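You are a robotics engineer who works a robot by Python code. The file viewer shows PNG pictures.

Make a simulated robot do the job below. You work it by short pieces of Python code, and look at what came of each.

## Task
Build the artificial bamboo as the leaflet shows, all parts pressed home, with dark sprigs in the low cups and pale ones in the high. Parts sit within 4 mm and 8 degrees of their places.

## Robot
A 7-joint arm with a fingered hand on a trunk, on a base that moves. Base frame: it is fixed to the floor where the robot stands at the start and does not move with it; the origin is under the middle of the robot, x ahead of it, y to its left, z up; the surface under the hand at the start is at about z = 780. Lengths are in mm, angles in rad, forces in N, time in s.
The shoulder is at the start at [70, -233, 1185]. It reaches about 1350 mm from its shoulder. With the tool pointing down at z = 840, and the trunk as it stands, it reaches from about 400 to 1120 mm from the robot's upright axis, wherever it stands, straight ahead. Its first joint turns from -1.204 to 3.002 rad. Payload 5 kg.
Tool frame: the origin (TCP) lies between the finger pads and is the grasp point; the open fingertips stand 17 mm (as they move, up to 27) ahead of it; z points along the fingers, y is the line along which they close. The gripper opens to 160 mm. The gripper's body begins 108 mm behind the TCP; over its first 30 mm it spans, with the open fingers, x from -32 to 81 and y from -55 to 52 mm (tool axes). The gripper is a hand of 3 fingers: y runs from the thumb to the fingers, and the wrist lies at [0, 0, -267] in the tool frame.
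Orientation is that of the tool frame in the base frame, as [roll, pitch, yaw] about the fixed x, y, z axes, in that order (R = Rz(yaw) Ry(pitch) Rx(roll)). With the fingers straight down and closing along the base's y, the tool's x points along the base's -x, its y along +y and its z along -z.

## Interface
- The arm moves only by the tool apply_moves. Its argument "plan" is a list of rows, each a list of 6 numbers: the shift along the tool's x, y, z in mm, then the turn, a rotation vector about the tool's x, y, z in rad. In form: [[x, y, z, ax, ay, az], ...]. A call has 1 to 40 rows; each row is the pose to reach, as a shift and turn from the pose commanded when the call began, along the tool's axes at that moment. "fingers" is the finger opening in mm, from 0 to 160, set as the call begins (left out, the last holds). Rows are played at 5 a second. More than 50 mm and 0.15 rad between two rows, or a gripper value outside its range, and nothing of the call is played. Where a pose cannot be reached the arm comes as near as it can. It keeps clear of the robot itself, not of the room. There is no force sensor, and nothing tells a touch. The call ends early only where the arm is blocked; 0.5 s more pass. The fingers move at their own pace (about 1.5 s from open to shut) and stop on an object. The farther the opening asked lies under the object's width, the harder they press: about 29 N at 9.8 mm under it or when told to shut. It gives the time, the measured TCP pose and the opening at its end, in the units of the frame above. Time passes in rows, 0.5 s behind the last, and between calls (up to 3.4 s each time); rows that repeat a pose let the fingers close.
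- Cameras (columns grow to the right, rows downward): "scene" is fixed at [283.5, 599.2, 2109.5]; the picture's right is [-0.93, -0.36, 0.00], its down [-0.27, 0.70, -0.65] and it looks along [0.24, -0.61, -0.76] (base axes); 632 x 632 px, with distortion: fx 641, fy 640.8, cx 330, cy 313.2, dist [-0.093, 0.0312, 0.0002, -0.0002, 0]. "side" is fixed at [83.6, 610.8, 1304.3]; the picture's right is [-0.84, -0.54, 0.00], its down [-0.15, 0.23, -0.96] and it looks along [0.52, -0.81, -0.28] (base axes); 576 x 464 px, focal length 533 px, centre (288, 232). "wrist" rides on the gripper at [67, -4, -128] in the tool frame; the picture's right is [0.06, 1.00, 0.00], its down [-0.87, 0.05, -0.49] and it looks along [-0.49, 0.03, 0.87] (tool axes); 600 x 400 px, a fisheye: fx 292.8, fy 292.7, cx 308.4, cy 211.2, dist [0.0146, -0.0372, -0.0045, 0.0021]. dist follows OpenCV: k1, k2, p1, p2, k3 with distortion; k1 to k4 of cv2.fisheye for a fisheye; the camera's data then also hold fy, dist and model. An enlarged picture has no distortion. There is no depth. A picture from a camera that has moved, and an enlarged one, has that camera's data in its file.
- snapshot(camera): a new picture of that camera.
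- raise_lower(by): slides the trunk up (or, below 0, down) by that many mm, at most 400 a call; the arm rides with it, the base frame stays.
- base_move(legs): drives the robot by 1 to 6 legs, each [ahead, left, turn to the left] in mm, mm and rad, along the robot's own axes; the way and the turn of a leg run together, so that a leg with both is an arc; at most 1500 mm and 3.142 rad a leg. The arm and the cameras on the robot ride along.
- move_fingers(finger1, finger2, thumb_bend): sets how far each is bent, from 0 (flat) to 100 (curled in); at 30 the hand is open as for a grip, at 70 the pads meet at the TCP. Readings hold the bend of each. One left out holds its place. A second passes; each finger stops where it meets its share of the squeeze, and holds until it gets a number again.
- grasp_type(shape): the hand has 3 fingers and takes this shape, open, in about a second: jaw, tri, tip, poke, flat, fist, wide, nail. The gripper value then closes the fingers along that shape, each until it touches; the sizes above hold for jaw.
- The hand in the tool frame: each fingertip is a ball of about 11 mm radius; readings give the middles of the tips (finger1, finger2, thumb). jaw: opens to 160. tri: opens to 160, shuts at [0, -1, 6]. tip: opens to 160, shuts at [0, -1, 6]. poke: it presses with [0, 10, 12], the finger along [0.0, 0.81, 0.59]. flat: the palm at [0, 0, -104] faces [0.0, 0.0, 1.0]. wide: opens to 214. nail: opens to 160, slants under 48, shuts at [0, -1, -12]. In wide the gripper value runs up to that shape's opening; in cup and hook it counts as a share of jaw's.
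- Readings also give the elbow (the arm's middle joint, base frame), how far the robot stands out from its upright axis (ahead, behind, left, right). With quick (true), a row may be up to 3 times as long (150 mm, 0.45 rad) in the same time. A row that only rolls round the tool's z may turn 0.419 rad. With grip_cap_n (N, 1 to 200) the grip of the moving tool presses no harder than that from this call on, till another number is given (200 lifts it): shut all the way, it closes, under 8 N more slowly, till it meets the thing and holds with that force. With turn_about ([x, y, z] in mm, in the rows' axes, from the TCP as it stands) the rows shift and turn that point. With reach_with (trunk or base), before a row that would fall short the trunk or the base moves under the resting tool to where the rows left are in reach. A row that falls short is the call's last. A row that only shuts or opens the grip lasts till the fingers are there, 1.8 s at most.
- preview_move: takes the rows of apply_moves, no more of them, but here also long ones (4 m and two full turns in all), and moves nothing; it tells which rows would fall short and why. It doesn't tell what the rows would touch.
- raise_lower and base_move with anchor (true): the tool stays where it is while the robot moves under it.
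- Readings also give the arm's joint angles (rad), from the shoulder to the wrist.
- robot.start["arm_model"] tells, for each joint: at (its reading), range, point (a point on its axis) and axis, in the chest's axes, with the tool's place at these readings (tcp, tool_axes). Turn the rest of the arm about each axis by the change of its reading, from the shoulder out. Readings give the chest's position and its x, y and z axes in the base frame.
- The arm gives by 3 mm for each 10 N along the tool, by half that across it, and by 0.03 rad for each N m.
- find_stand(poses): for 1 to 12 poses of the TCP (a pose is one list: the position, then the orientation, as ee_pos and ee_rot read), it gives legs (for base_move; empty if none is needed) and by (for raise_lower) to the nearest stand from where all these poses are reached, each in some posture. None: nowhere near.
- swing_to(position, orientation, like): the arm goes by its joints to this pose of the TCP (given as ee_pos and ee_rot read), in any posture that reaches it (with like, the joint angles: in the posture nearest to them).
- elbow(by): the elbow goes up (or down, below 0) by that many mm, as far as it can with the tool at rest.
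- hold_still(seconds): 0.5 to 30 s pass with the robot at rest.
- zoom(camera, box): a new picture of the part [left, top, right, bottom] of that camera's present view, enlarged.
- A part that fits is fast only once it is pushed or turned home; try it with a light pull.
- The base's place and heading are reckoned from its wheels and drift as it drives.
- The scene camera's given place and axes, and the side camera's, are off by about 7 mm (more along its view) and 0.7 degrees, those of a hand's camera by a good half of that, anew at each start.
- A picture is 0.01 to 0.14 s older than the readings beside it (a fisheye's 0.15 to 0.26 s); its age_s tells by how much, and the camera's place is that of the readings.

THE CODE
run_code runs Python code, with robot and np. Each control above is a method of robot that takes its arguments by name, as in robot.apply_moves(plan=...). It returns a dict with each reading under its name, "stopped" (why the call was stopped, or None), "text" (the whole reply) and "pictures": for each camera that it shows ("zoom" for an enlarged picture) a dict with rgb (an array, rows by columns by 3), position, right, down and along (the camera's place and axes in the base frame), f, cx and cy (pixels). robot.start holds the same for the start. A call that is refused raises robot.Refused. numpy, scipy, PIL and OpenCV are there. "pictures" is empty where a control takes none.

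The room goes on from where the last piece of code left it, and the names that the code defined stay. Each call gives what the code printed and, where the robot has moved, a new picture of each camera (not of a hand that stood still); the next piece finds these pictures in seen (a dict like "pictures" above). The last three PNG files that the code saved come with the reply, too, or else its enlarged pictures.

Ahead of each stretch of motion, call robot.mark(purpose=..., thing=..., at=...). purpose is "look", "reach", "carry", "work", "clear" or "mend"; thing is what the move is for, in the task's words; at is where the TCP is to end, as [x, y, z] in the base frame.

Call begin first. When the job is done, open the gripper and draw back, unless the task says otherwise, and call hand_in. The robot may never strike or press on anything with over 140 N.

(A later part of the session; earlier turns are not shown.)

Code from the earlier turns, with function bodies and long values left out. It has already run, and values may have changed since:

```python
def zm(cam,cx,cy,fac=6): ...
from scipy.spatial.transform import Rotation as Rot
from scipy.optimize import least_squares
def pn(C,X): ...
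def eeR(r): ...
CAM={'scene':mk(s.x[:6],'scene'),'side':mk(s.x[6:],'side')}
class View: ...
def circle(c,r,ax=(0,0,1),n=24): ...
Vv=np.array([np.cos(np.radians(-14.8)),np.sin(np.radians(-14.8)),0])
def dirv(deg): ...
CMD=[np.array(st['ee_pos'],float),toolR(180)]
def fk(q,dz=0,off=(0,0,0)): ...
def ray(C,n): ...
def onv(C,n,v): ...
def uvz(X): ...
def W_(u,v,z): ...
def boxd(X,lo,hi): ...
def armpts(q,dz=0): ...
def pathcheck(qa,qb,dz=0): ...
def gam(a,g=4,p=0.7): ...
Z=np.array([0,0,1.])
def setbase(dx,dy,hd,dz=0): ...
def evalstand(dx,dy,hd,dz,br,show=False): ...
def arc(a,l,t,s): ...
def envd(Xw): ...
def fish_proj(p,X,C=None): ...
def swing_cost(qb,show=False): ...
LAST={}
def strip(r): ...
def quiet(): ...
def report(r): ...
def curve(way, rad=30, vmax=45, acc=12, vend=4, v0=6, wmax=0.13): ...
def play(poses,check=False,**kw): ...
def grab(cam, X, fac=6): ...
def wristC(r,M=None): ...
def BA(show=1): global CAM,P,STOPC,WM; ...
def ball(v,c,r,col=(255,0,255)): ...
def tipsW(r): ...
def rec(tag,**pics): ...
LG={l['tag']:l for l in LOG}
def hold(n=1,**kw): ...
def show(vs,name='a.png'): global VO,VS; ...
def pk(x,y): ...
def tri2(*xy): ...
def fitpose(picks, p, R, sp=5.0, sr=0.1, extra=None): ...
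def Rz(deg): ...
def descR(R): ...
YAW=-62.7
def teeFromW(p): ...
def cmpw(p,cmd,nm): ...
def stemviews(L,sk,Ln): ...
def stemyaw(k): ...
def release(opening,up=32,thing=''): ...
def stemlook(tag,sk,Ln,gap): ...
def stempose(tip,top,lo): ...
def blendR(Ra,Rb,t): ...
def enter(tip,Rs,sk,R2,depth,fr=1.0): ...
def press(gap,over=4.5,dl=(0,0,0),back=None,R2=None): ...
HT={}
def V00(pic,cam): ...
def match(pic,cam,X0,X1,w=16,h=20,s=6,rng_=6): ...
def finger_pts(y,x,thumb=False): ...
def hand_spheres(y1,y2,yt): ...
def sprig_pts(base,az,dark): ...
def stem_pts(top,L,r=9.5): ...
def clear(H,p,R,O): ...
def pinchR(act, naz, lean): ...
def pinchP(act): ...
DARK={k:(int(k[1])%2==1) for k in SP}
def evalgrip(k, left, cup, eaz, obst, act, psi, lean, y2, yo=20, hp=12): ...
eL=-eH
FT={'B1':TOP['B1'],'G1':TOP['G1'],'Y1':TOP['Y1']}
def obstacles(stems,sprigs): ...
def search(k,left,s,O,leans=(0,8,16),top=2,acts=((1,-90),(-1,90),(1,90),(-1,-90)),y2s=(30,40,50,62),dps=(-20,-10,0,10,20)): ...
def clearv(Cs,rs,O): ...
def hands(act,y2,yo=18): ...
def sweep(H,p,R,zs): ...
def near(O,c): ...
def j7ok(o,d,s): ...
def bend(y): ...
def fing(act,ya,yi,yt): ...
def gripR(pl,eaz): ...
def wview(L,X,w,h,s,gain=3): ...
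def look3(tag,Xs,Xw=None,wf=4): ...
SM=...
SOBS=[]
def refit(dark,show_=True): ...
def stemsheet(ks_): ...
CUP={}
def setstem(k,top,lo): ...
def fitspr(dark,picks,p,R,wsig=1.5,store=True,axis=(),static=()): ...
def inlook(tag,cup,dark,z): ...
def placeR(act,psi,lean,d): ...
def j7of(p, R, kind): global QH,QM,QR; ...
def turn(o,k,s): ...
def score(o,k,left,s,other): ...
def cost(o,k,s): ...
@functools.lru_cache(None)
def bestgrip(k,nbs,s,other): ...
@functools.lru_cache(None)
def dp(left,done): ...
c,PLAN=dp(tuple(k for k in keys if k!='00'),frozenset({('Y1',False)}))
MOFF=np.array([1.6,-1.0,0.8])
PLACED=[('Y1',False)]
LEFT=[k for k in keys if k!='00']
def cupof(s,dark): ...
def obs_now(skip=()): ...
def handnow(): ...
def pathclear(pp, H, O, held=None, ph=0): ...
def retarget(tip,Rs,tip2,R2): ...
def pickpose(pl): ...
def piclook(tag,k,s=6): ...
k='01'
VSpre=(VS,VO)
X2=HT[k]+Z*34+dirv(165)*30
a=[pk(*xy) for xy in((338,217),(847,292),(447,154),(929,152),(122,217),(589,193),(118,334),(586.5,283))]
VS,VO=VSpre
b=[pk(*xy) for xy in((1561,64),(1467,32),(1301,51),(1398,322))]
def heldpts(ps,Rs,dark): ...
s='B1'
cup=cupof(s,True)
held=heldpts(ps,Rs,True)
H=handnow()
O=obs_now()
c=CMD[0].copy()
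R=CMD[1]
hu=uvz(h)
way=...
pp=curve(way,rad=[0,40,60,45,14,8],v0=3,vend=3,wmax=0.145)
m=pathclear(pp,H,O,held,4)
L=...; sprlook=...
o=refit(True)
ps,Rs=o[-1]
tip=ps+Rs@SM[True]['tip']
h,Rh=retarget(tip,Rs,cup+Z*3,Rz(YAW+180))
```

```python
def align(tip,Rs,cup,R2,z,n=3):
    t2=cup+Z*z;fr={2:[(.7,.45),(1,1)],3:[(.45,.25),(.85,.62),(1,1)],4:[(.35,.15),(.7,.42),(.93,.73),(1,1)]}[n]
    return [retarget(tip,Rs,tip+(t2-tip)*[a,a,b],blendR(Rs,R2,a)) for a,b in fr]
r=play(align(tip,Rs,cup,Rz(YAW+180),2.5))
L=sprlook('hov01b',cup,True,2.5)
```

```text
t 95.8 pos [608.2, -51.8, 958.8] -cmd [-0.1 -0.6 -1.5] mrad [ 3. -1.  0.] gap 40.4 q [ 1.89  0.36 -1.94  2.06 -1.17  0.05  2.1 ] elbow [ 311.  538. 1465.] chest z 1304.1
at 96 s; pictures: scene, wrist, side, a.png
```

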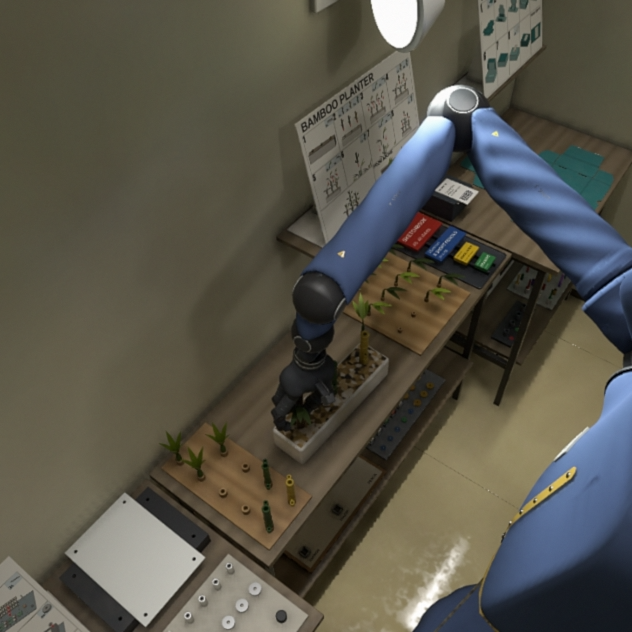

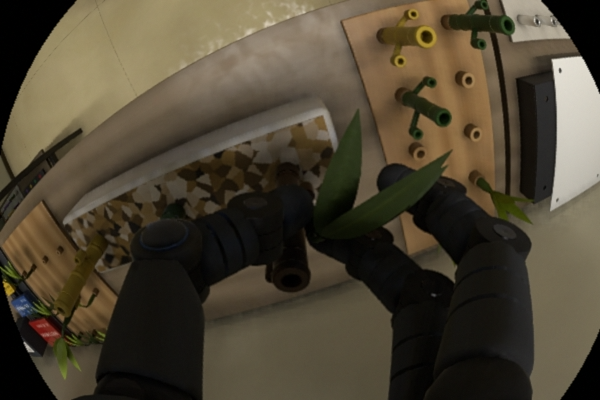

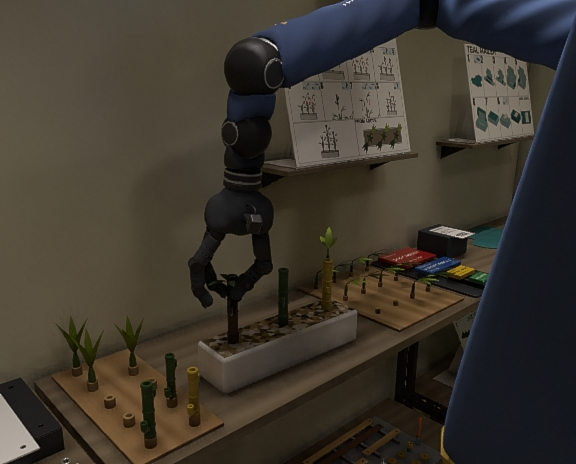

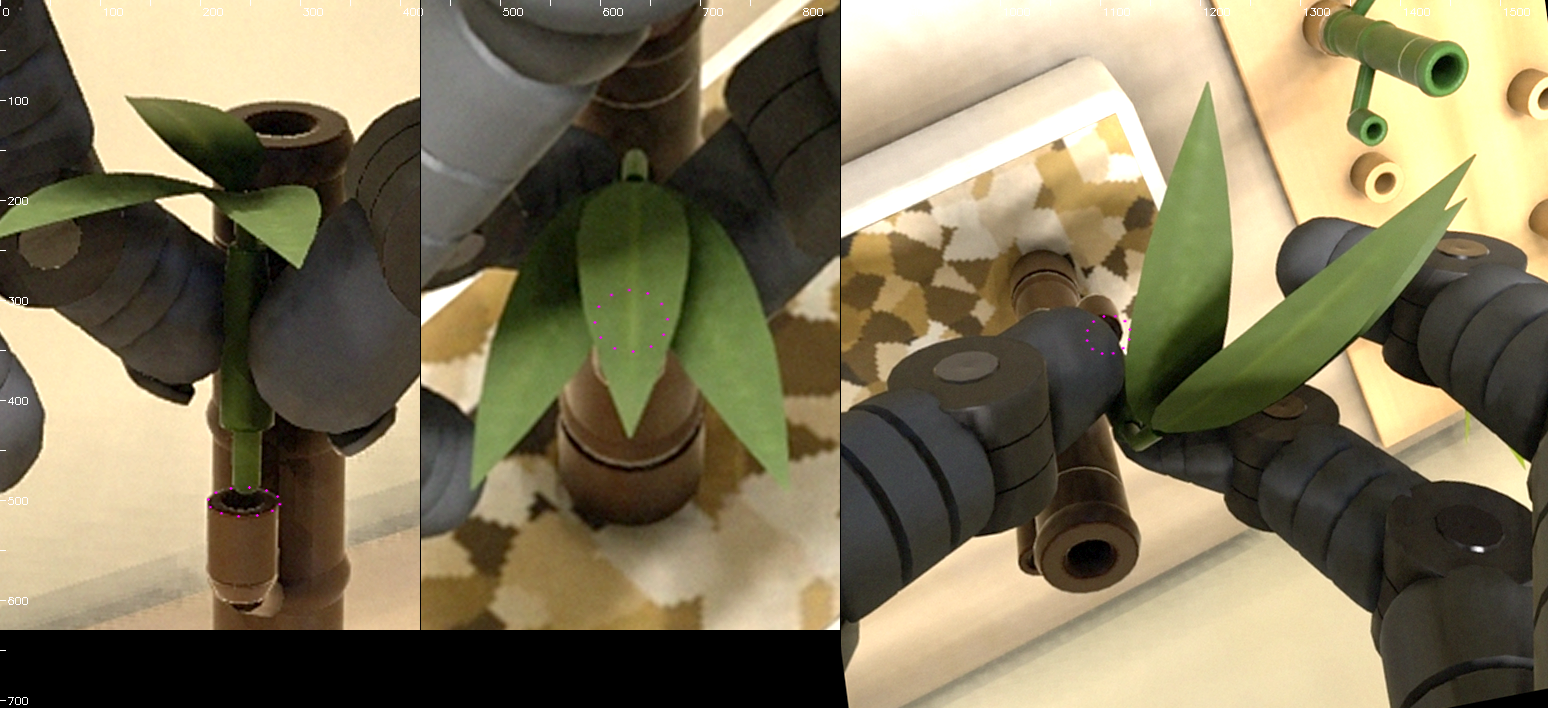

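```python
ps,Rs=fitspr(True,dict(M=[(125,96),(631,437),(1475,154)],R=[(301,269),(785,492),(1208,81)],L=[(474,493),(1467,198)],top=[(246,246),(1134,433)],sh=[(246,424)],tip=[(246,490)]),cup+Z*12,Rz(117),static=[(FT['B1'],(1089,555))])
tip=ps+Rs@SM[True]['tip'];print('tip-cup',tip-cup)
if np.linalg.norm((tip-cup)[:2])<2.2:
    robot.mark(purpose='work',thing='dark sprig',at=[float(x) for x in CMD[0]-Z*15])
    r=play(enter(tip,Rs,cup,Rz(YAW+180),4.5)[1:])
    L=inlook('in01',cup,True,9.75-4.5)
```

```text
res {'M0': [1.7, 0.4], 'top9': [-1.7, -1.6], 'static12': [1.5, 3.9]} wrist shift [0.4 1.4 1.5]
   tip [618.21 -54.48 935.81] +- [0.31 0.35 0.22] yaw 117.4 tilt (x,y) deg [0.  0.1]
tip-cup [-0.35  0.16  1.99]
t 97.1 pos [608.3, -52.3, 955.5] -cmd [-0.3 -1.   1.7] mrad [ 2. -0.  2.] gap 40.2 q [ 1.9   0.36 -1.95  2.06 -1.16  0.04  2.1 ] elbow [ 310.  537. 1462.] chest z 1303.7
at 97 s; pictures: scene, wrist, side, a.png
```

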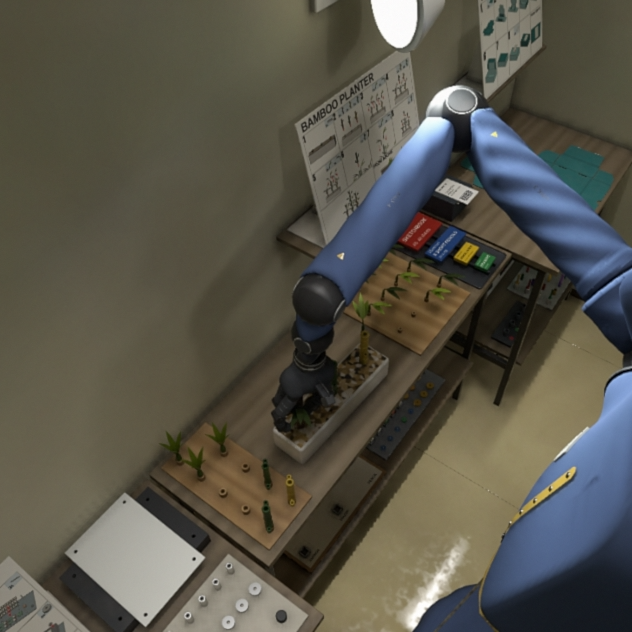

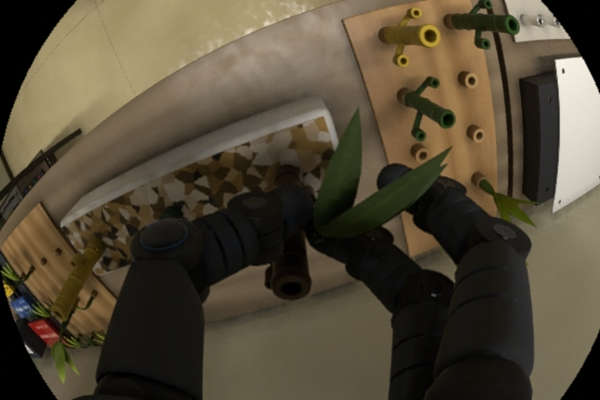

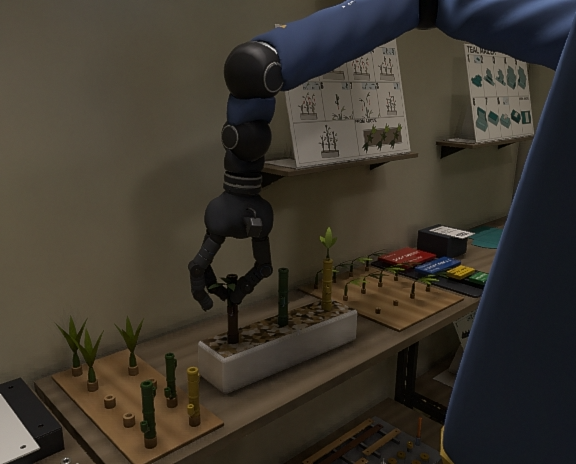

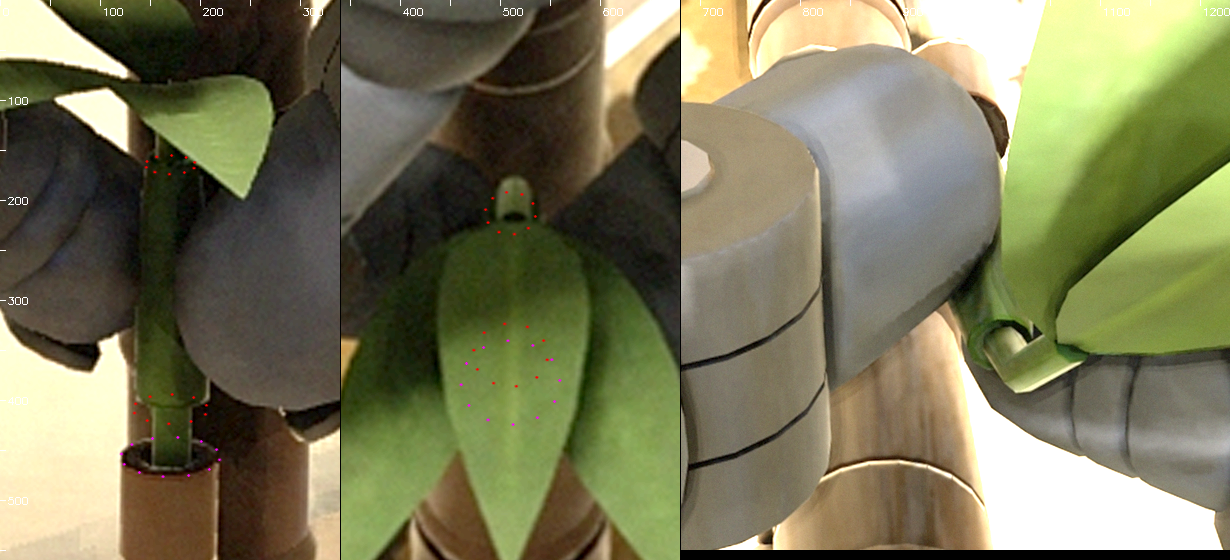

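```python
r=press(5.9,over=4.2,back=1.3);print(r['fingertips'])
L=inlook('pr01',cup,True,0)
```

```text
t 99.0 pos [608.7, -51.1, 947.6] -cmd [ 0.1  0.2 -1.6] mrad [ 2. -0.  2.] gap 39.8 q [ 1.89  0.36 -1.95  2.06 -1.16  0.04  2.09] elbow [ 311.  542. 1457.] chest z 1305.4 
[[15.0, 46.6, 7.3], [-14.5, 12.2, 3.8], [-0.3, -5.9, 1.9]]
at 99 s; pictures: scene, wrist, side, a.png
```

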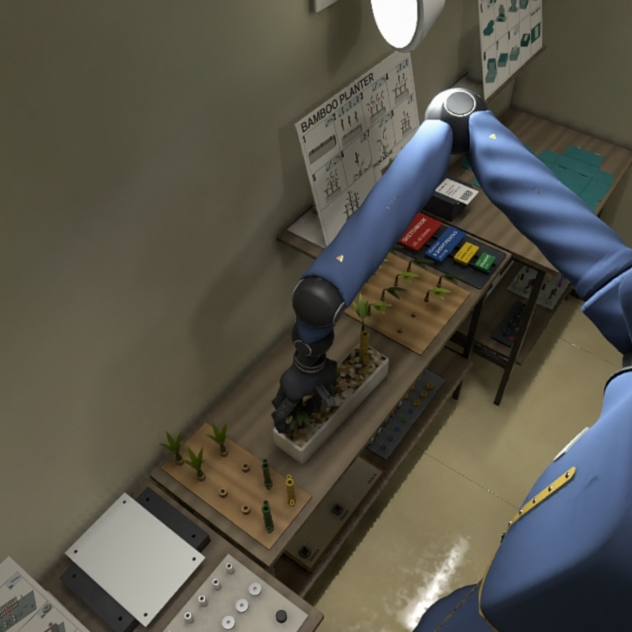

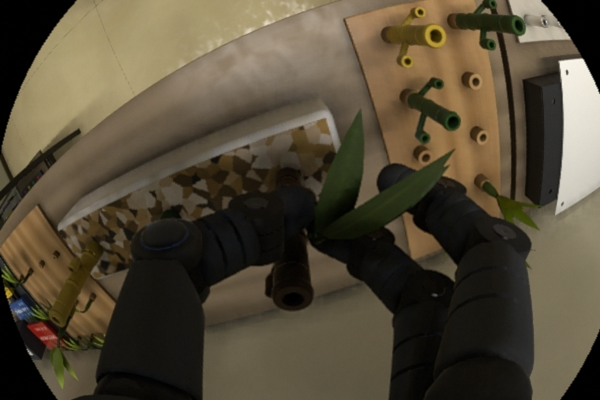

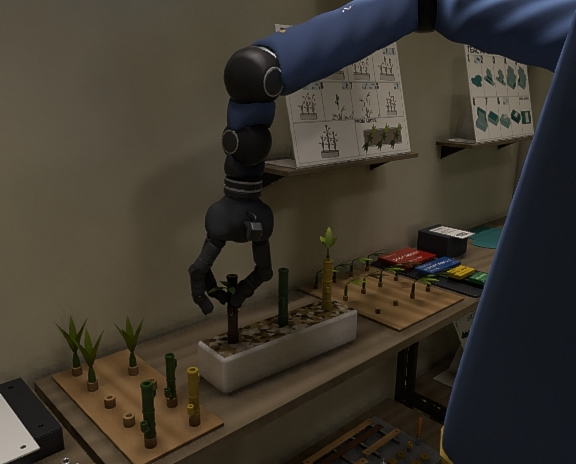

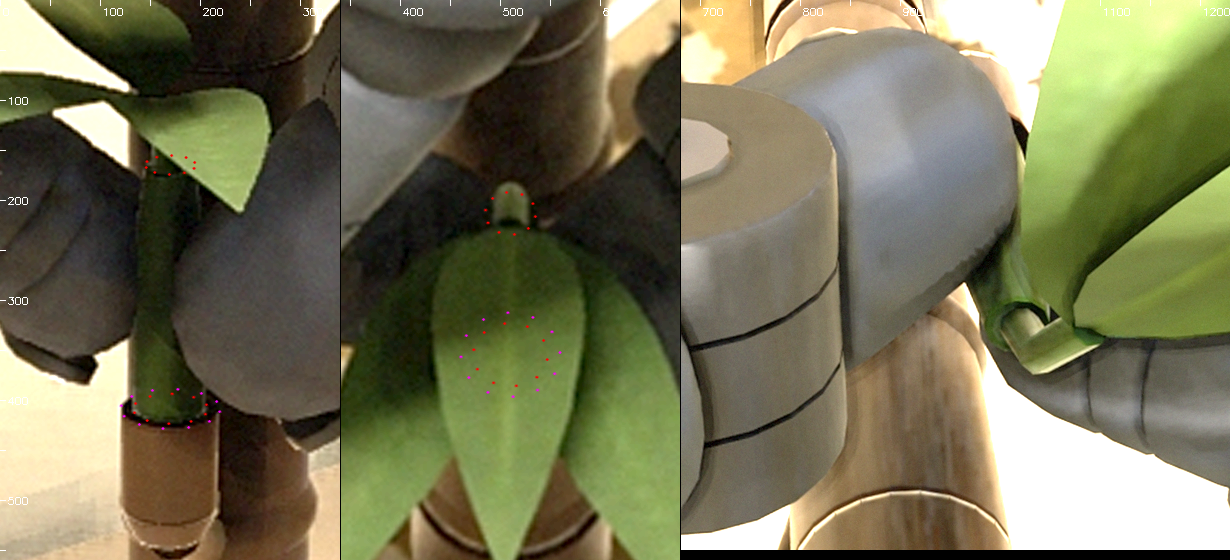

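```python
PLACED.append(('B1',True))
def handfor(act,y2,yo=18): return hand_spheres(yo,y2,yo) if act>0 else hand_spheres(y2,yo,yo)
def autopath(cands,H,O,held=None,ph=0,**kw):
    best=None
    import io,contextlib
    for way,rad in cands:
        pp=curve(way,rad=rad,wmax=0.145,**kw)
        if len(pp)>40: continue
        with contextlib.redirect_stdout(io.StringIO()): m=pathclear(pp,H,O,held,ph)
        sc=min(m,5)*6-len(pp)
        if best is None or sc>best[0]: best=(sc,pp)
    return best[1],pathclear(best[1],H,O,held,ph)
def topick(pl,H,stop=0):
    g,Rg=pickpose(pl);c=CMD[0].copy();R=CMD[1];cands=[];cu=uvz(c);gu=uvz(g);row=int(pl[0][0])
    for zc in(1025,1045,c[2]+75):
        if zc<c[2]+45: continue
        for vm in(540,590):
            ap=g+Z*(50 if row==2 else 62);ap2=ap+Z*35-Vv*(12,30,60)[row]
            way=[(np.r_[c[:2],min(zc,c[2]+80)],R),(W_(max(cu[0]+70,200),vm,zc),blendR(R,Rg,0.6)),(ap2,Rg),(ap,Rg)]+([] if stop else [(g,Rg)])
            cands.append((way,[30,60,25,15]))
    return autopath(cands,H,obs_now([pl[0]]),v0=4,vend=6 if stop else 3)
pl=PLAN[1];k=pl[0];g,Rg=pickpose(pl)
pp,m=topick(pl,handfor(-1,46))
if m>2:
    robot.mark(purpose='clear',thing='dark sprig',at=[float(x) for x in CMD[0]+Z*70])
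    fing(-1,19,None,18)
    robot.mark(purpose='reach',thing='pale sprig',at=[float(x) for x in g])
    play(pp,check=True);piclook('pre10',k)
```

```text
rows 22 hand 3.5 at 0 env 58 at 18
tips [[15.0, 46.6, 7.3], [-14.4, 17.5, 5.7], [-0.1, -20.3, 5.3]] [52.0, 66.0, 66.0] 52.7 None
t 105.1 pos [604.5, -490.1, 816.0] -cmd [ 2.1  1.4 -1.4] mrad [ 2.  0. -1.] gap 52.7 q [ 1.78  0.94 -2.17  1.91 -1.04 -0.3   0.85] elbow [ 583.  375. 1355.] chest z 1302.9
at 105 s; pictures: scene, wrist, side, a.png
```

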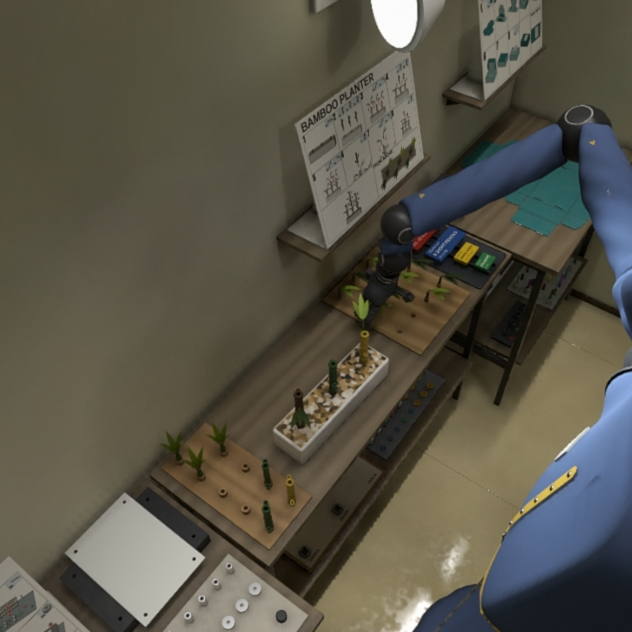

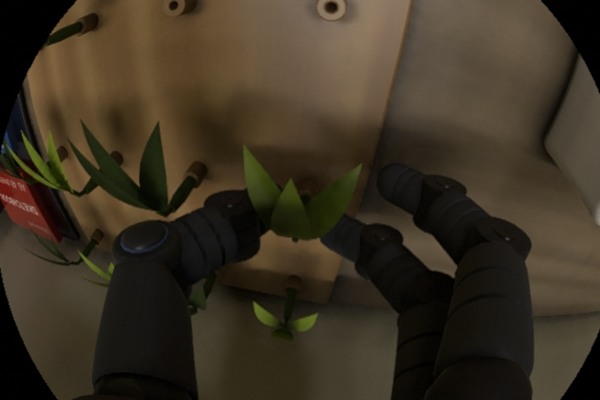

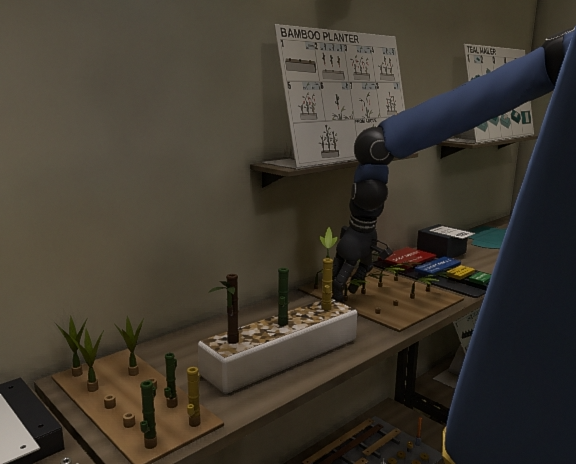

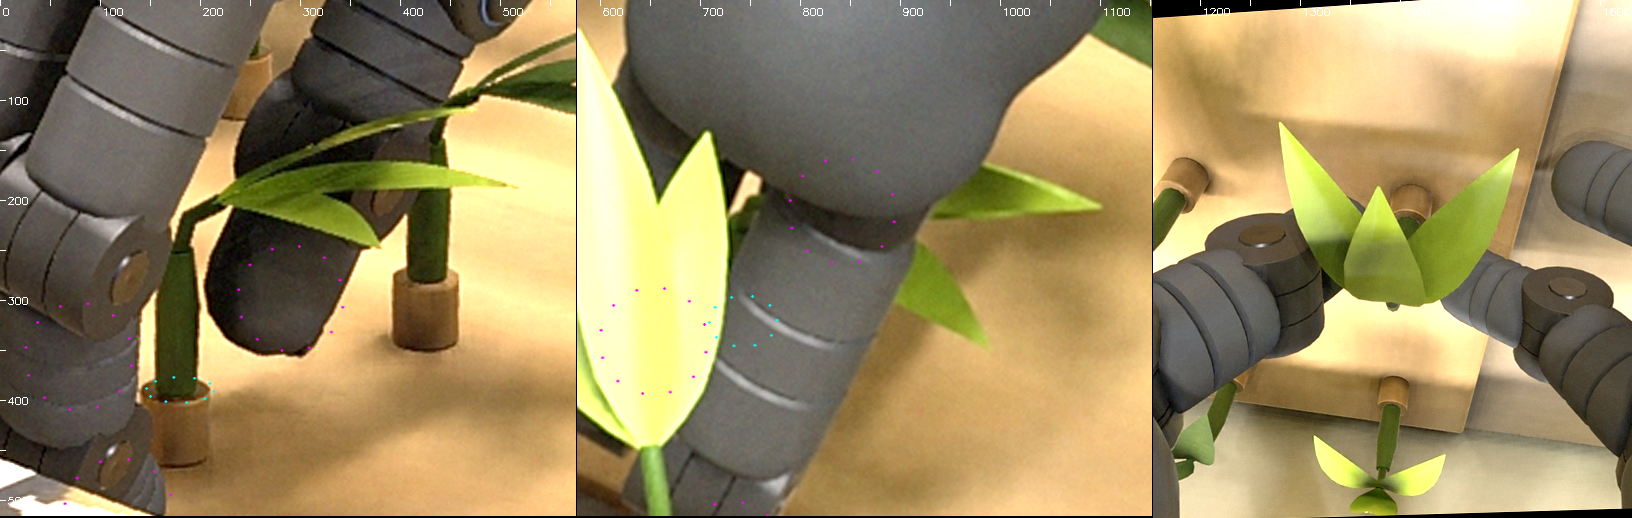

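```python
def intool(dark,picks,k,yaw=165.5,tilt=True):
    # pose of a sprig relative to the hand, from hand-camera picks alone
    r=LAST['r'];obs=[(nm,)+pk(*xy) for nm,xy in picks.items()];M=SM[dark]
    R0=Rz(yaw)@Rot.from_euler('y',2.2,degrees=True).as_matrix();p0=HT[k]
    def res(x):
        Rr=Rot.from_rotvec(x[3:]).as_matrix()@R0;o=[x[:3]/[3,3,1.2],x[3:]/([0.012,0.012,0.03] if tilt else [0.08,0.08,0.5])]
        for nm,C,n,_ in obs: X=p0+x[:3]+Rr@M[nm];o.append((pn(C,X)-n)*np.linalg.norm(X-C[0])/(0.5 if nm=='sh' else 0.25))
        return np.concatenate(o)
    s=least_squares(res,np.zeros(6),x_scale=[1]*3+[.02]*3);p=p0+s.x[:3];R=Rot.from_rotvec(s.x[3:]).as_matrix()@R0
    Rt=eeR(r);pl_,Rl=Rt.T@(p-r['ee_pos']),Rt.T@R
    print('   res',s.fun[6:].round(1),descR(R),'pinch point in tool',pl_+Rl@[0,0,12]);return pl_,Rl
pl_,Rl=intool(False,dict(R=(1280,122),L=(1519,148),M=(1379,186),sh=(1408,213)),k)
quiet()
```

```text
res [ 0.  -1.5  0.1 -1.1 -0.1  1.6 -0.2  3. ] yaw 165.2 tilt (x,y) deg [-0.6  0.3] pinch point in tool [-5.95 -1.76  5.4 ]
at 105 s; pictures: q.png
```

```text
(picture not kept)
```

```python
def nudge(pt,act):
    d=(pt-pinchP(act))*[1,1,0];d=CMD[1]@d;d[2]=0
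    if np.linalg.norm(d)>1.2: c=CMD[0].copy();play([(c+d*.6,CMD[1]),(c+d,CMD[1])])
def pinch(act,k,tag):
    kw={'finger1' if act>0 else 'finger2':74.0,'thumb_bend':71.4}
    r=robot.move_fingers(**kw);LAST['r']=r;print(r['fingertips'],r['bend'])
    X=HT[k]+Z*38+dirv(165+22*act)*30;L=look3(tag,X,X,2.4)
    show([View(L['side'],CAM['side'],X,90,84,4.5,gain=3.3),View(L['scene'],CAM['scene'],X,90,84,4.5,gain=3.3),wview(L,X,100,100,4.5,2.6)]);return L
nudge(pl_+Rl@[0,0,12],-1)
L=pinch(-1,k,'grip10')
```

```text
t 105.9 pos [601.2, -491.8, 816.0] -cmd [ 0.7  1.1 -1.4] mrad [ 2.  0. -1.] gap 52.7 q [ 1.78  0.95 -2.17  1.92 -1.04 -0.3   0.84] elbow [ 585.  373. 1355.] chest z 1302.9 
[[15.0, 46.6, 7.3], [-14.3, 9.7, 3.7], [0.0, -10.3, 3.7]] [52.0, 71.0, 70.0]
at 108 s; pictures: scene, wrist, side, a.png
```

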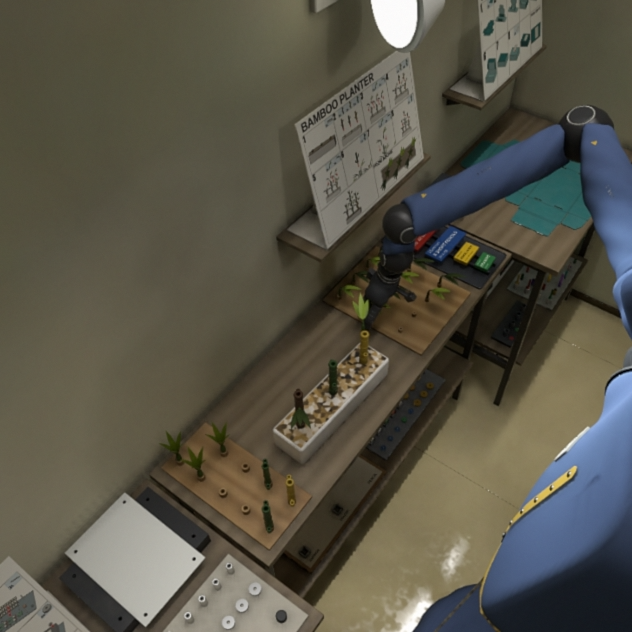

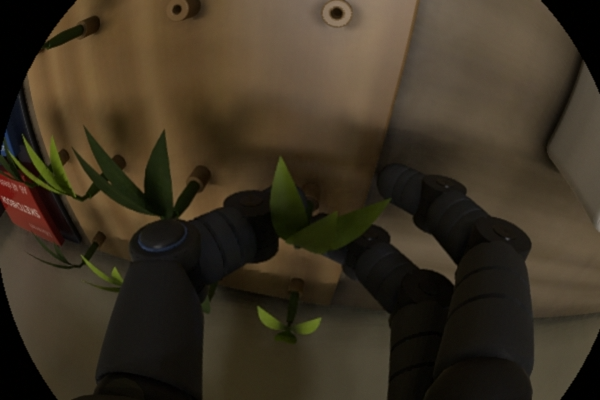

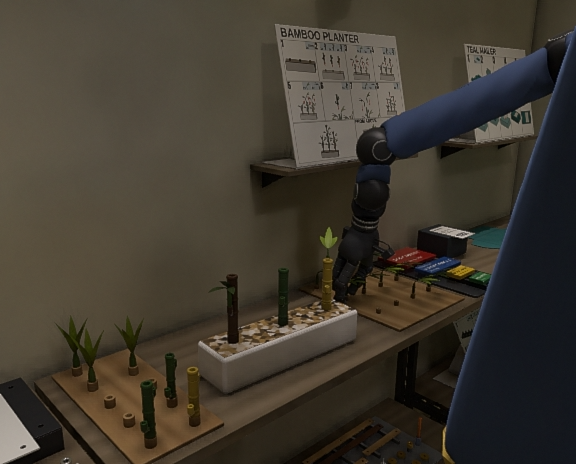

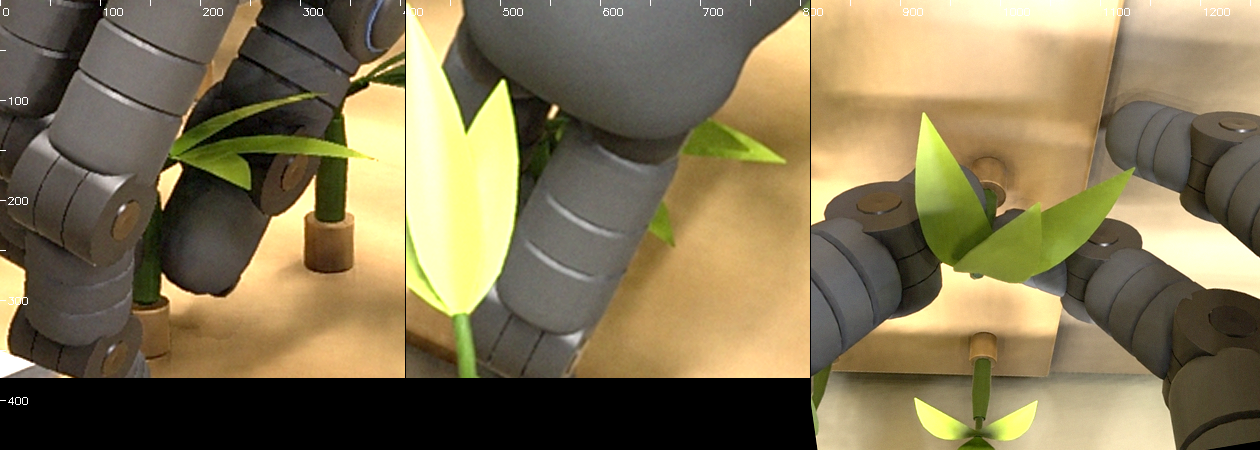

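```python
ps,Rs=fitspr(False,dict(L=[(250,191),(675,246),(1136,168)],R=[(380,159),(787,162),(923,112)],M=[(331,94),(1040,202)],sh=[(146,303),(986,186)]),HT[k],Rz(147),store=False)
def carry(k,s,ps,Rs,hover,act,extra=4,via=None):
    d=DARK[k];cup=cupof(s,d);Rs=Rs@Rz(extra*act);tip=ps+Rs@SM[d]['tip'];e=dirv(YAW+180*d)
    print('pinch in tool',CMD[1].T@(ps+Rs@[0,0,12]-CMD[0]-MOFF))
    h,Rh=retarget(tip,Rs,cup+Z*hover,Rz(YAW+180*d));held=heldpts(ps,Rs,d);H=handnow();O=obs_now([k])
    hs=h-Z*(hover+10);print('seated: hand',round(clear(H,hs+MOFF,Rh,O),1),'env',round((envd(hs+H[:,:3]@Rh.T)-H[:,3]).min()),'axis',Rh[:,2])
    c=CMD[0].copy();R=CMD[1];hu=uvz(h);row=int(k[0]);cands=[];out=-Vv*(0,25,70)[row]
    for zc in(h[2]+35,h[2]+60,1065,h[2]+90):
        for vm in(500,545,590):
            for fr in(0.55,0.8):
                first=[(c+Z*20,R),(c+Z*(95 if row<2 else 70)+out,R)]
                mid=[(W_(max(250,hu[0]+90),vm,zc-15),blendR(R,Rh,fr)),(W_(hu[0]+45,(vm if d else 0.5*(vm+hu[1])),zc),Rh)] if via is None else via(R,Rh,zc,vm,fr,hu)
                last=[(h+Z*30+e*(20 if d else 0),Rh),(h+Z*13,Rh),(h,Rh)] if d else [(np.r_[h[:2],zc-8],Rh),(h,Rh)]
                cands.append((first+mid+last,[0,35]+[50]*len(mid)+([14,8] if d else [20])))
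    pp,m=autopath(cands,H,O,held,4,v0=3,vend=3)
    return pp,m,cup,h
def go(k,s,pp,cup,h,hover):
    robot.mark(purpose='carry',thing='dark sprig' if DARK[k] else 'pale sprig',at=[float(x) for x in h-Z*(hover+10)])
    r=play(pp,check=True);print(r['fingertips']);LEFT.remove(k)
    return sprlook('hov'+k,cup,DARK[k],hover)
s='G1';pp,m,cup,h=carry(k,s,ps,Rs,8,-1)
if m>2 and abs(Rs[2,2])>0.99: L=go(k,s,pp,cup,h,8)
```

```text
res {'L2': [-0.5, -2.9], 'R5': [1.8, -1.2], 'M6': [1.8, -2.3], 'M7': [-0.4, 2.0], 'sh9': [-0.3, 1.7]} wrist shift [ 0.2  0.4 -1.1]
   tip [ 612.03 -494.83  793.  ] +- [0.42 0.65 0.41] yaw 153.4 tilt (x,y) deg [-0.4 -2.5]
pinch in tool [-8.7   0.61  5.86]
seated: hand 4.3 env 39 axis [-0.08  0.29 -0.95]
rows 32 hand 7.8 at 31 env 26 at 29 held 14.8 at 29
t 114.6 pos [612.9, -213.0, 977.4] -cmd [ 1.  -0.1  1.8] mrad [-1. -1. -1.] gap 43.3 q [ 1.93  0.69 -2.05  1.93 -1.04  0.41 -1.4 ] elbow [ 478.  451. 1451.] chest z 1306.1 
[[15.0, 46.6, 7.3], [-14.3, 9.7, 3.7], [0.0, -10.3, 3.7]]
at 115 s; pictures: scene, wrist, side, a.png
```

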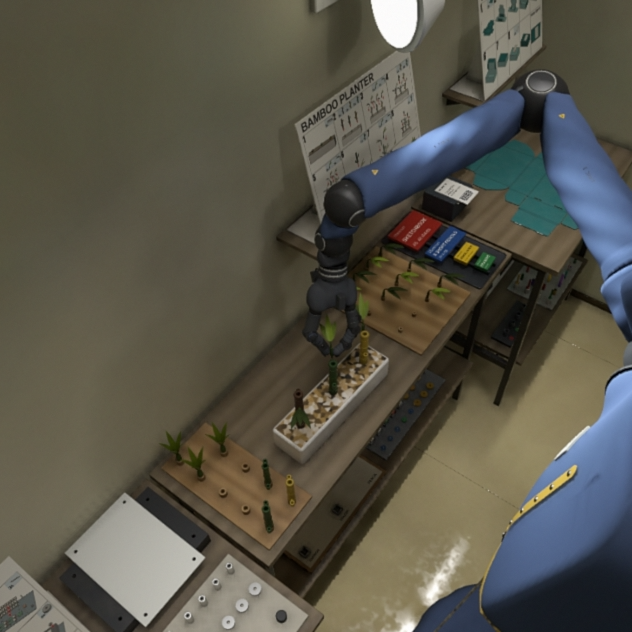

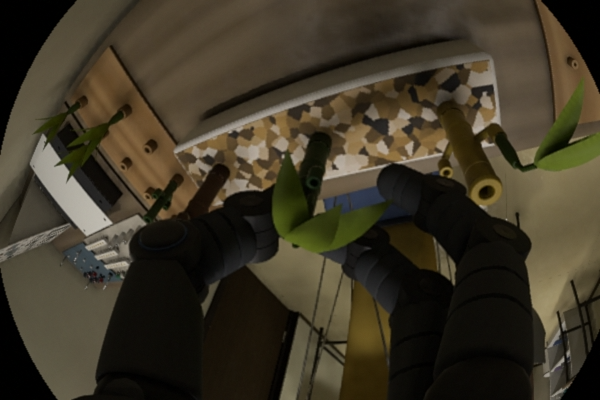

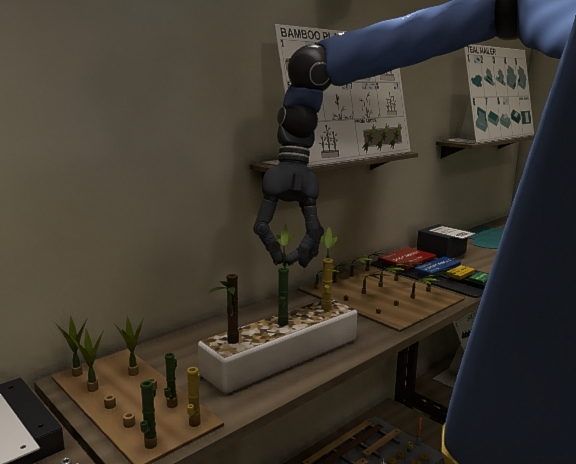

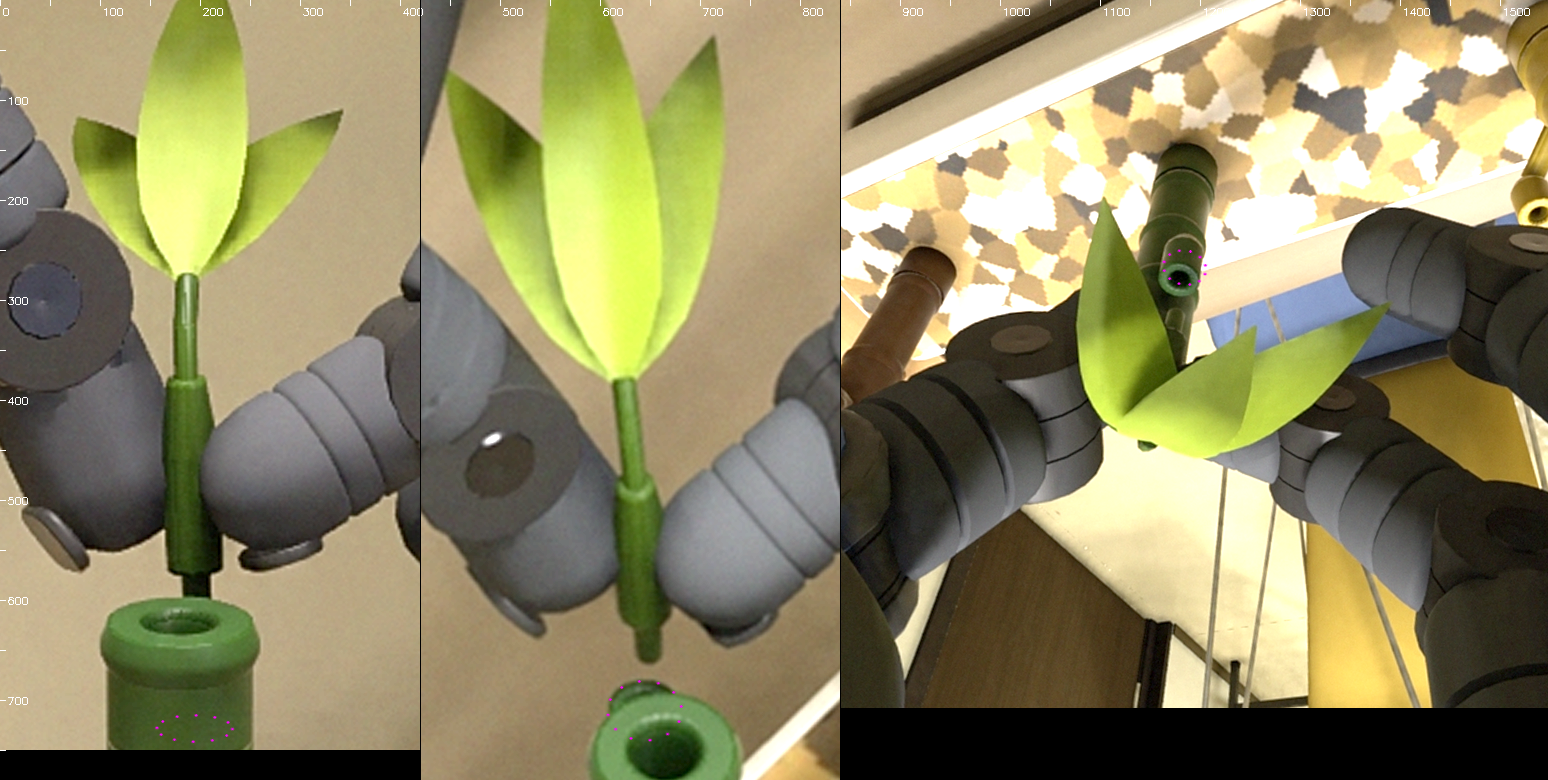

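```python
cup=cup+np.array([0.5,0.25,0])
ps,Rs=fitspr(False,dict(R=[(77,116),(446,69),(1104,196)],L=[(344,108),(716,35),(1390,303)],M=[(1256,325)],top=[(187,382),(634,492)],sh=[(195,568),(644,610)],tip=[(649,653),(1178,313)]),cup+Z*18,Rz(YAW),static=[(cup,(1179,279))])
o=refit(False);ps,Rs=o[-1];tip=ps+Rs@SM[False]['tip'];print('tip-cup',tip-cup,descR(Rs))
L2=dict(L,wrist=grab('wrist',cup+Z*5,6));v=wview(L2,cup+Z*5,26,36,14,4)
v.circ(cup,5,(255,0,255),n=16).circ(tip,2,(255,0,0),n=10);show([v])
```

```text
res {'top8': [0.1, -2.5]} wrist shift [ 0.8 -2.3  0.9]
   tip [ 605.72 -207.23  955.38] +- [0.18 0.24 0.21] yaw -61.7 tilt (x,y) deg [ 3.7 -0.6]
model {'L': array([ 58.17, -18.2 ,  47.  ]), 'R': array([58.17, 18.2 , 47.  ]), 'M': array([63.78,  0.  , 67.5 ]), 'top': array([ 0. ,  0. , 25.5]), 'sh': array([0., 0., 0.]), 'tip': array([ 0.  ,  0.  , -9.48])} rms 0.68 max 3.1
tip-cup [-1.25 -0.24 13.04] yaw -61.6 tilt (x,y) deg [ 3.5 -0.1]
at 115 s; pictures: a.png
```

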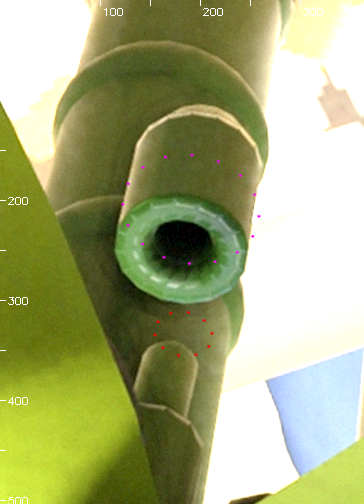

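```python
r=play(align(tip,Rs,cup,Rz(YAW),2.8,4))
def finelook(tag,cup,dark,z):
    e=dirv(YAW+180*dark);X=cup+Z*(z+18);Xw=cup+Z*(z+8);L=look3(tag,X,Xw,6)
    vs=[View(L['side'],CAM['side'],X,26,56,10,gain=3.5),View(L['scene'],CAM['scene'],X+e*(12 if dark else 0),(46 if dark else 26),56,10,gain=3.5),wview(L,Xw,40,46,12,3.8)]
    for v in vs[:2]: v.circ(cup,5,(255,0,255),n=10).circ(cup+Z*z,2,(255,0,0),n=8).circ(cup+Z*z-SM[dark]['tip'],3.75,(255,0,0),n=10).circ(cup+Z*z-SM[dark]['tip']+SM[dark]['top'],2.5,(255,0,0),n=8)
    if dark: vs[1].dots(np.array([cup+Z*z-SM[dark]['tip']+Rz(YAW+180)@SM[dark][n_] for n_ in 'LRM']),(255,0,0),1.5)
    show(vs);return L
L=finelook('fine10',cup,False,2.8)
```

```text
t 116.4 pos [613.1, -213.2, 966.9] -cmd [ 1.3 -0.5  1.1] mrad [ 4.  1. -0.] gap 43.3 q [ 1.92  0.72 -2.04  1.97 -1.01  0.33 -1.38] elbow [ 490.  447. 1442.] chest z 1306.1
at 116 s; pictures: scene, wrist, side, a.png
```

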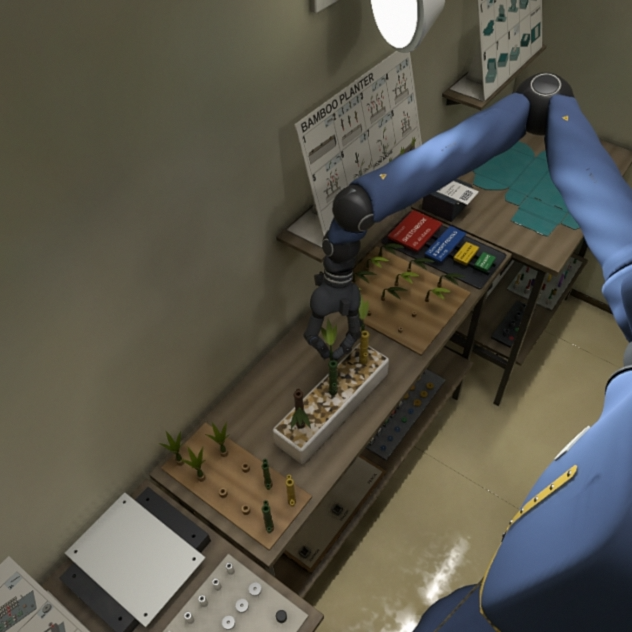

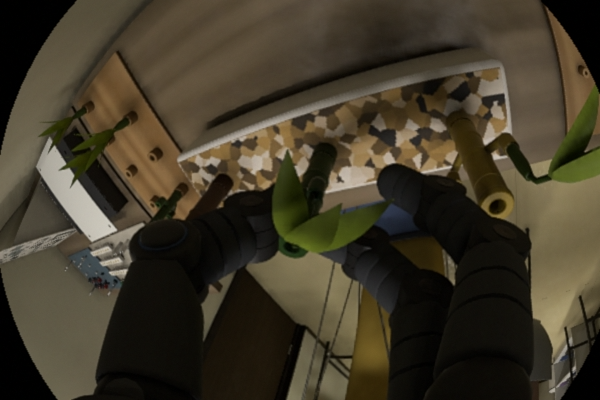

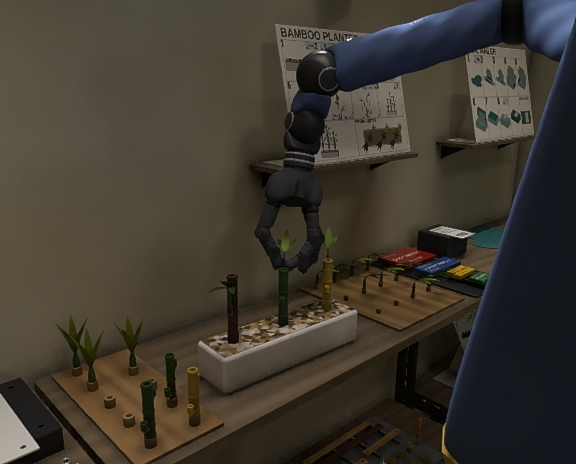

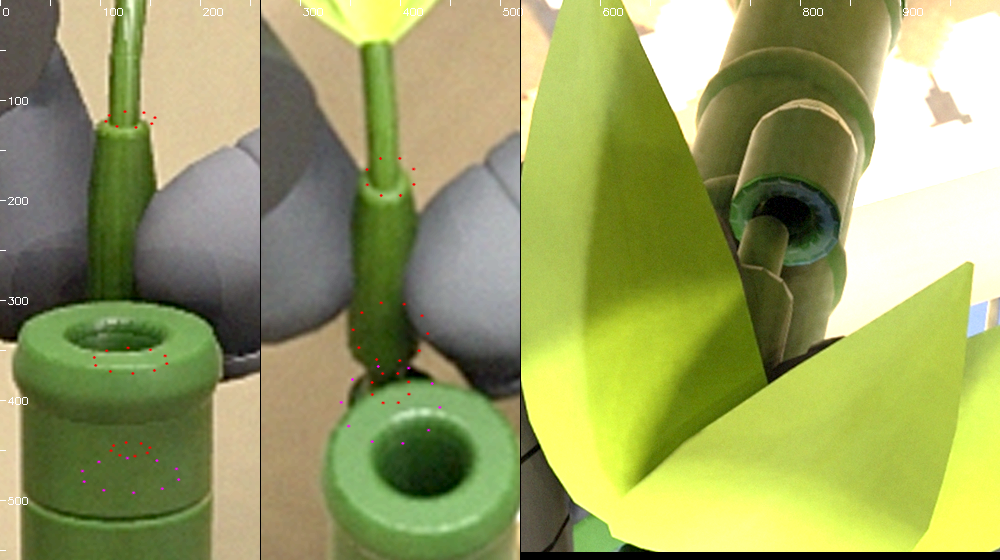

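```python
def seat(dl,h0,over=4.2,back=1.2,peg=9.6):
    c=CMD[0].copy();R=CMD[1];dl=np.array([dl[0],dl[1],0.]);P_=[]
    if np.linalg.norm(dl)>0.5: P_.append((c+dl*0.85-Z*h0*0.3,R))
    tot=h0+peg+over;z=h0*0.8;P_.append((c+dl-Z*z,R));n=int(np.ceil((tot-z)/2.4))
    P_+=[(c+dl-Z*(z+(tot-z)*(i+1)/n),R) for i in range(n)]
    P_+=[P_[-1],(c+dl-Z*(tot-over/2),R),(c+dl-Z*(tot-over-back),R)]
    r=play(P_);print(r['fingertips']);return r
robot.mark(purpose='work',thing='pale sprig',at=[float(x) for x in CMD[0]-Z*12])
seat((-1.05,-0.6),2.0)
L=finelook('pr10',cup,False,-9.5)
```

```text
t 119.0 pos [611.4, -213.4, 955.1] -cmd [ 0.7 -0.1 -0.3] mrad [ 4.  1. -0.] gap 44.6 q [ 1.92  0.72 -2.06  1.97 -0.99  0.32 -1.38] elbow [ 490.  446. 1436.] chest z 1302.3 
[[15.0, 46.6, 7.3], [-15.1, 8.7, 2.2], [-0.4, -11.0, 4.5]]
at 119 s; pictures: scene, wrist, side, a.png
```

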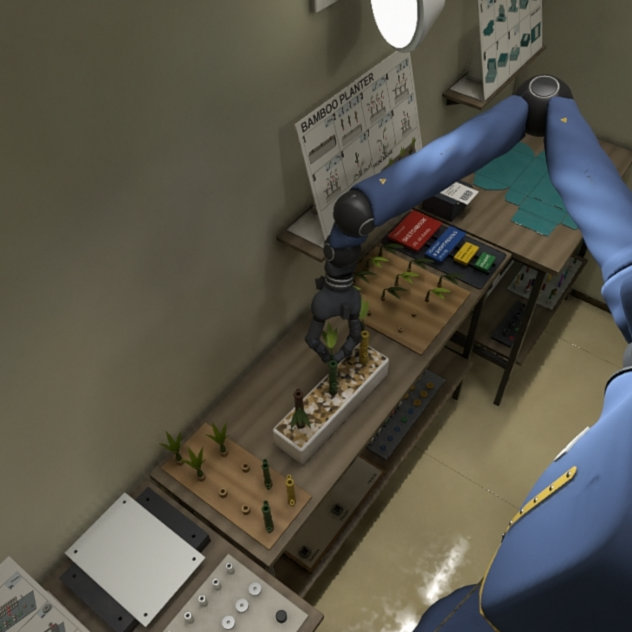

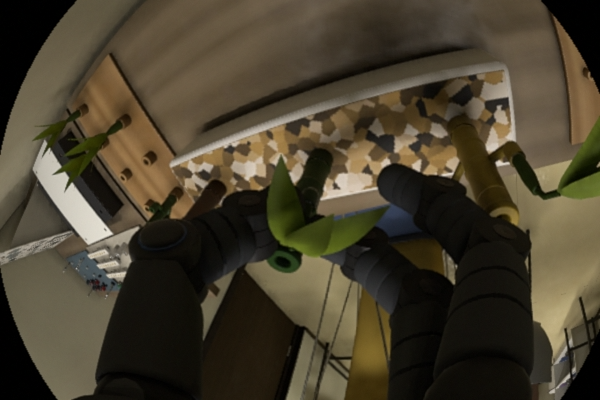

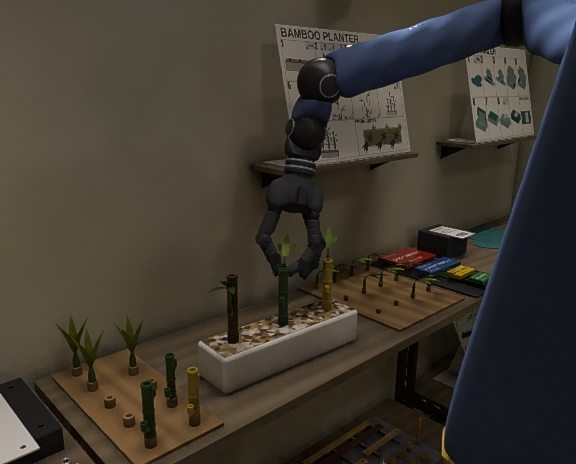

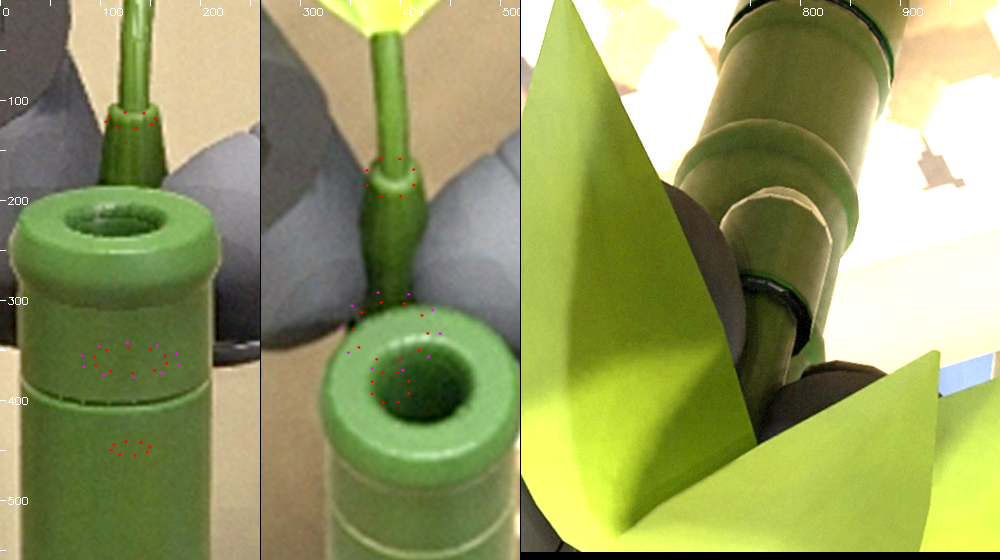

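```python
PLACED.append(('G1',False));CUP['G1',False]=cup
pl=PLAN[2];k=pl[0];g,Rg=pickpose(pl);print(pl)
pp,m=topick(pl,handfor(-1,54))
if m>2:
    robot.mark(purpose='clear',thing='pale sprig',at=[float(x) for x in CMD[0]+Z*70])
    fing(-1,18,54,19)
    robot.mark(purpose='reach',thing='dark sprig',at=[float(x) for x in g])
    play(pp,check=True)
    def piclook(tag,k):
        r=LAST['r'];X=HT[k]+Z*30+dirv(165)*24;L=look3(tag,X,X+Z*10,2.4)
        v=View(L['side'],CAM['side'],X,96,86,5,gain=3.3).circ(HT[k],5.75,(0,255,255),n=10)
        for t in CMD[0]+MOFF+np.array(r['fingertips'])@CMD[1].T: v.dots(circle(t,9.3,t-v.C[0],12),(255,0,255),0.8)
        show([v,wview(L,X+Z*10,100,108,5,2.6)]);return L
    piclook('pre11',k)
```

```text
('11', 'Y1', 'dark', 5.7, -1, -116, 8, 54, 0.33, 1.78)
rows 32 hand 2.1 at 0 env 23 at 4
tips [[15.5, 53.9, 6.9], [-14.8, 18.3, 6.6], [0.4, -20.0, 5.1]] [48.0, 66.0, 66.0] 60.9 None
t 127.3 pos [584.4, -559.0, 817.2] -cmd [-0.8 -0.4 -1.1] mrad [-1.  0.  4.] gap 60.9 q [ 1.76  1.04 -2.12  1.78 -1.05 -0.1   0.5 ] elbow [ 614.  326. 1343.] chest z 1305.6
at 127 s; pictures: scene, wrist, side, a.png
```

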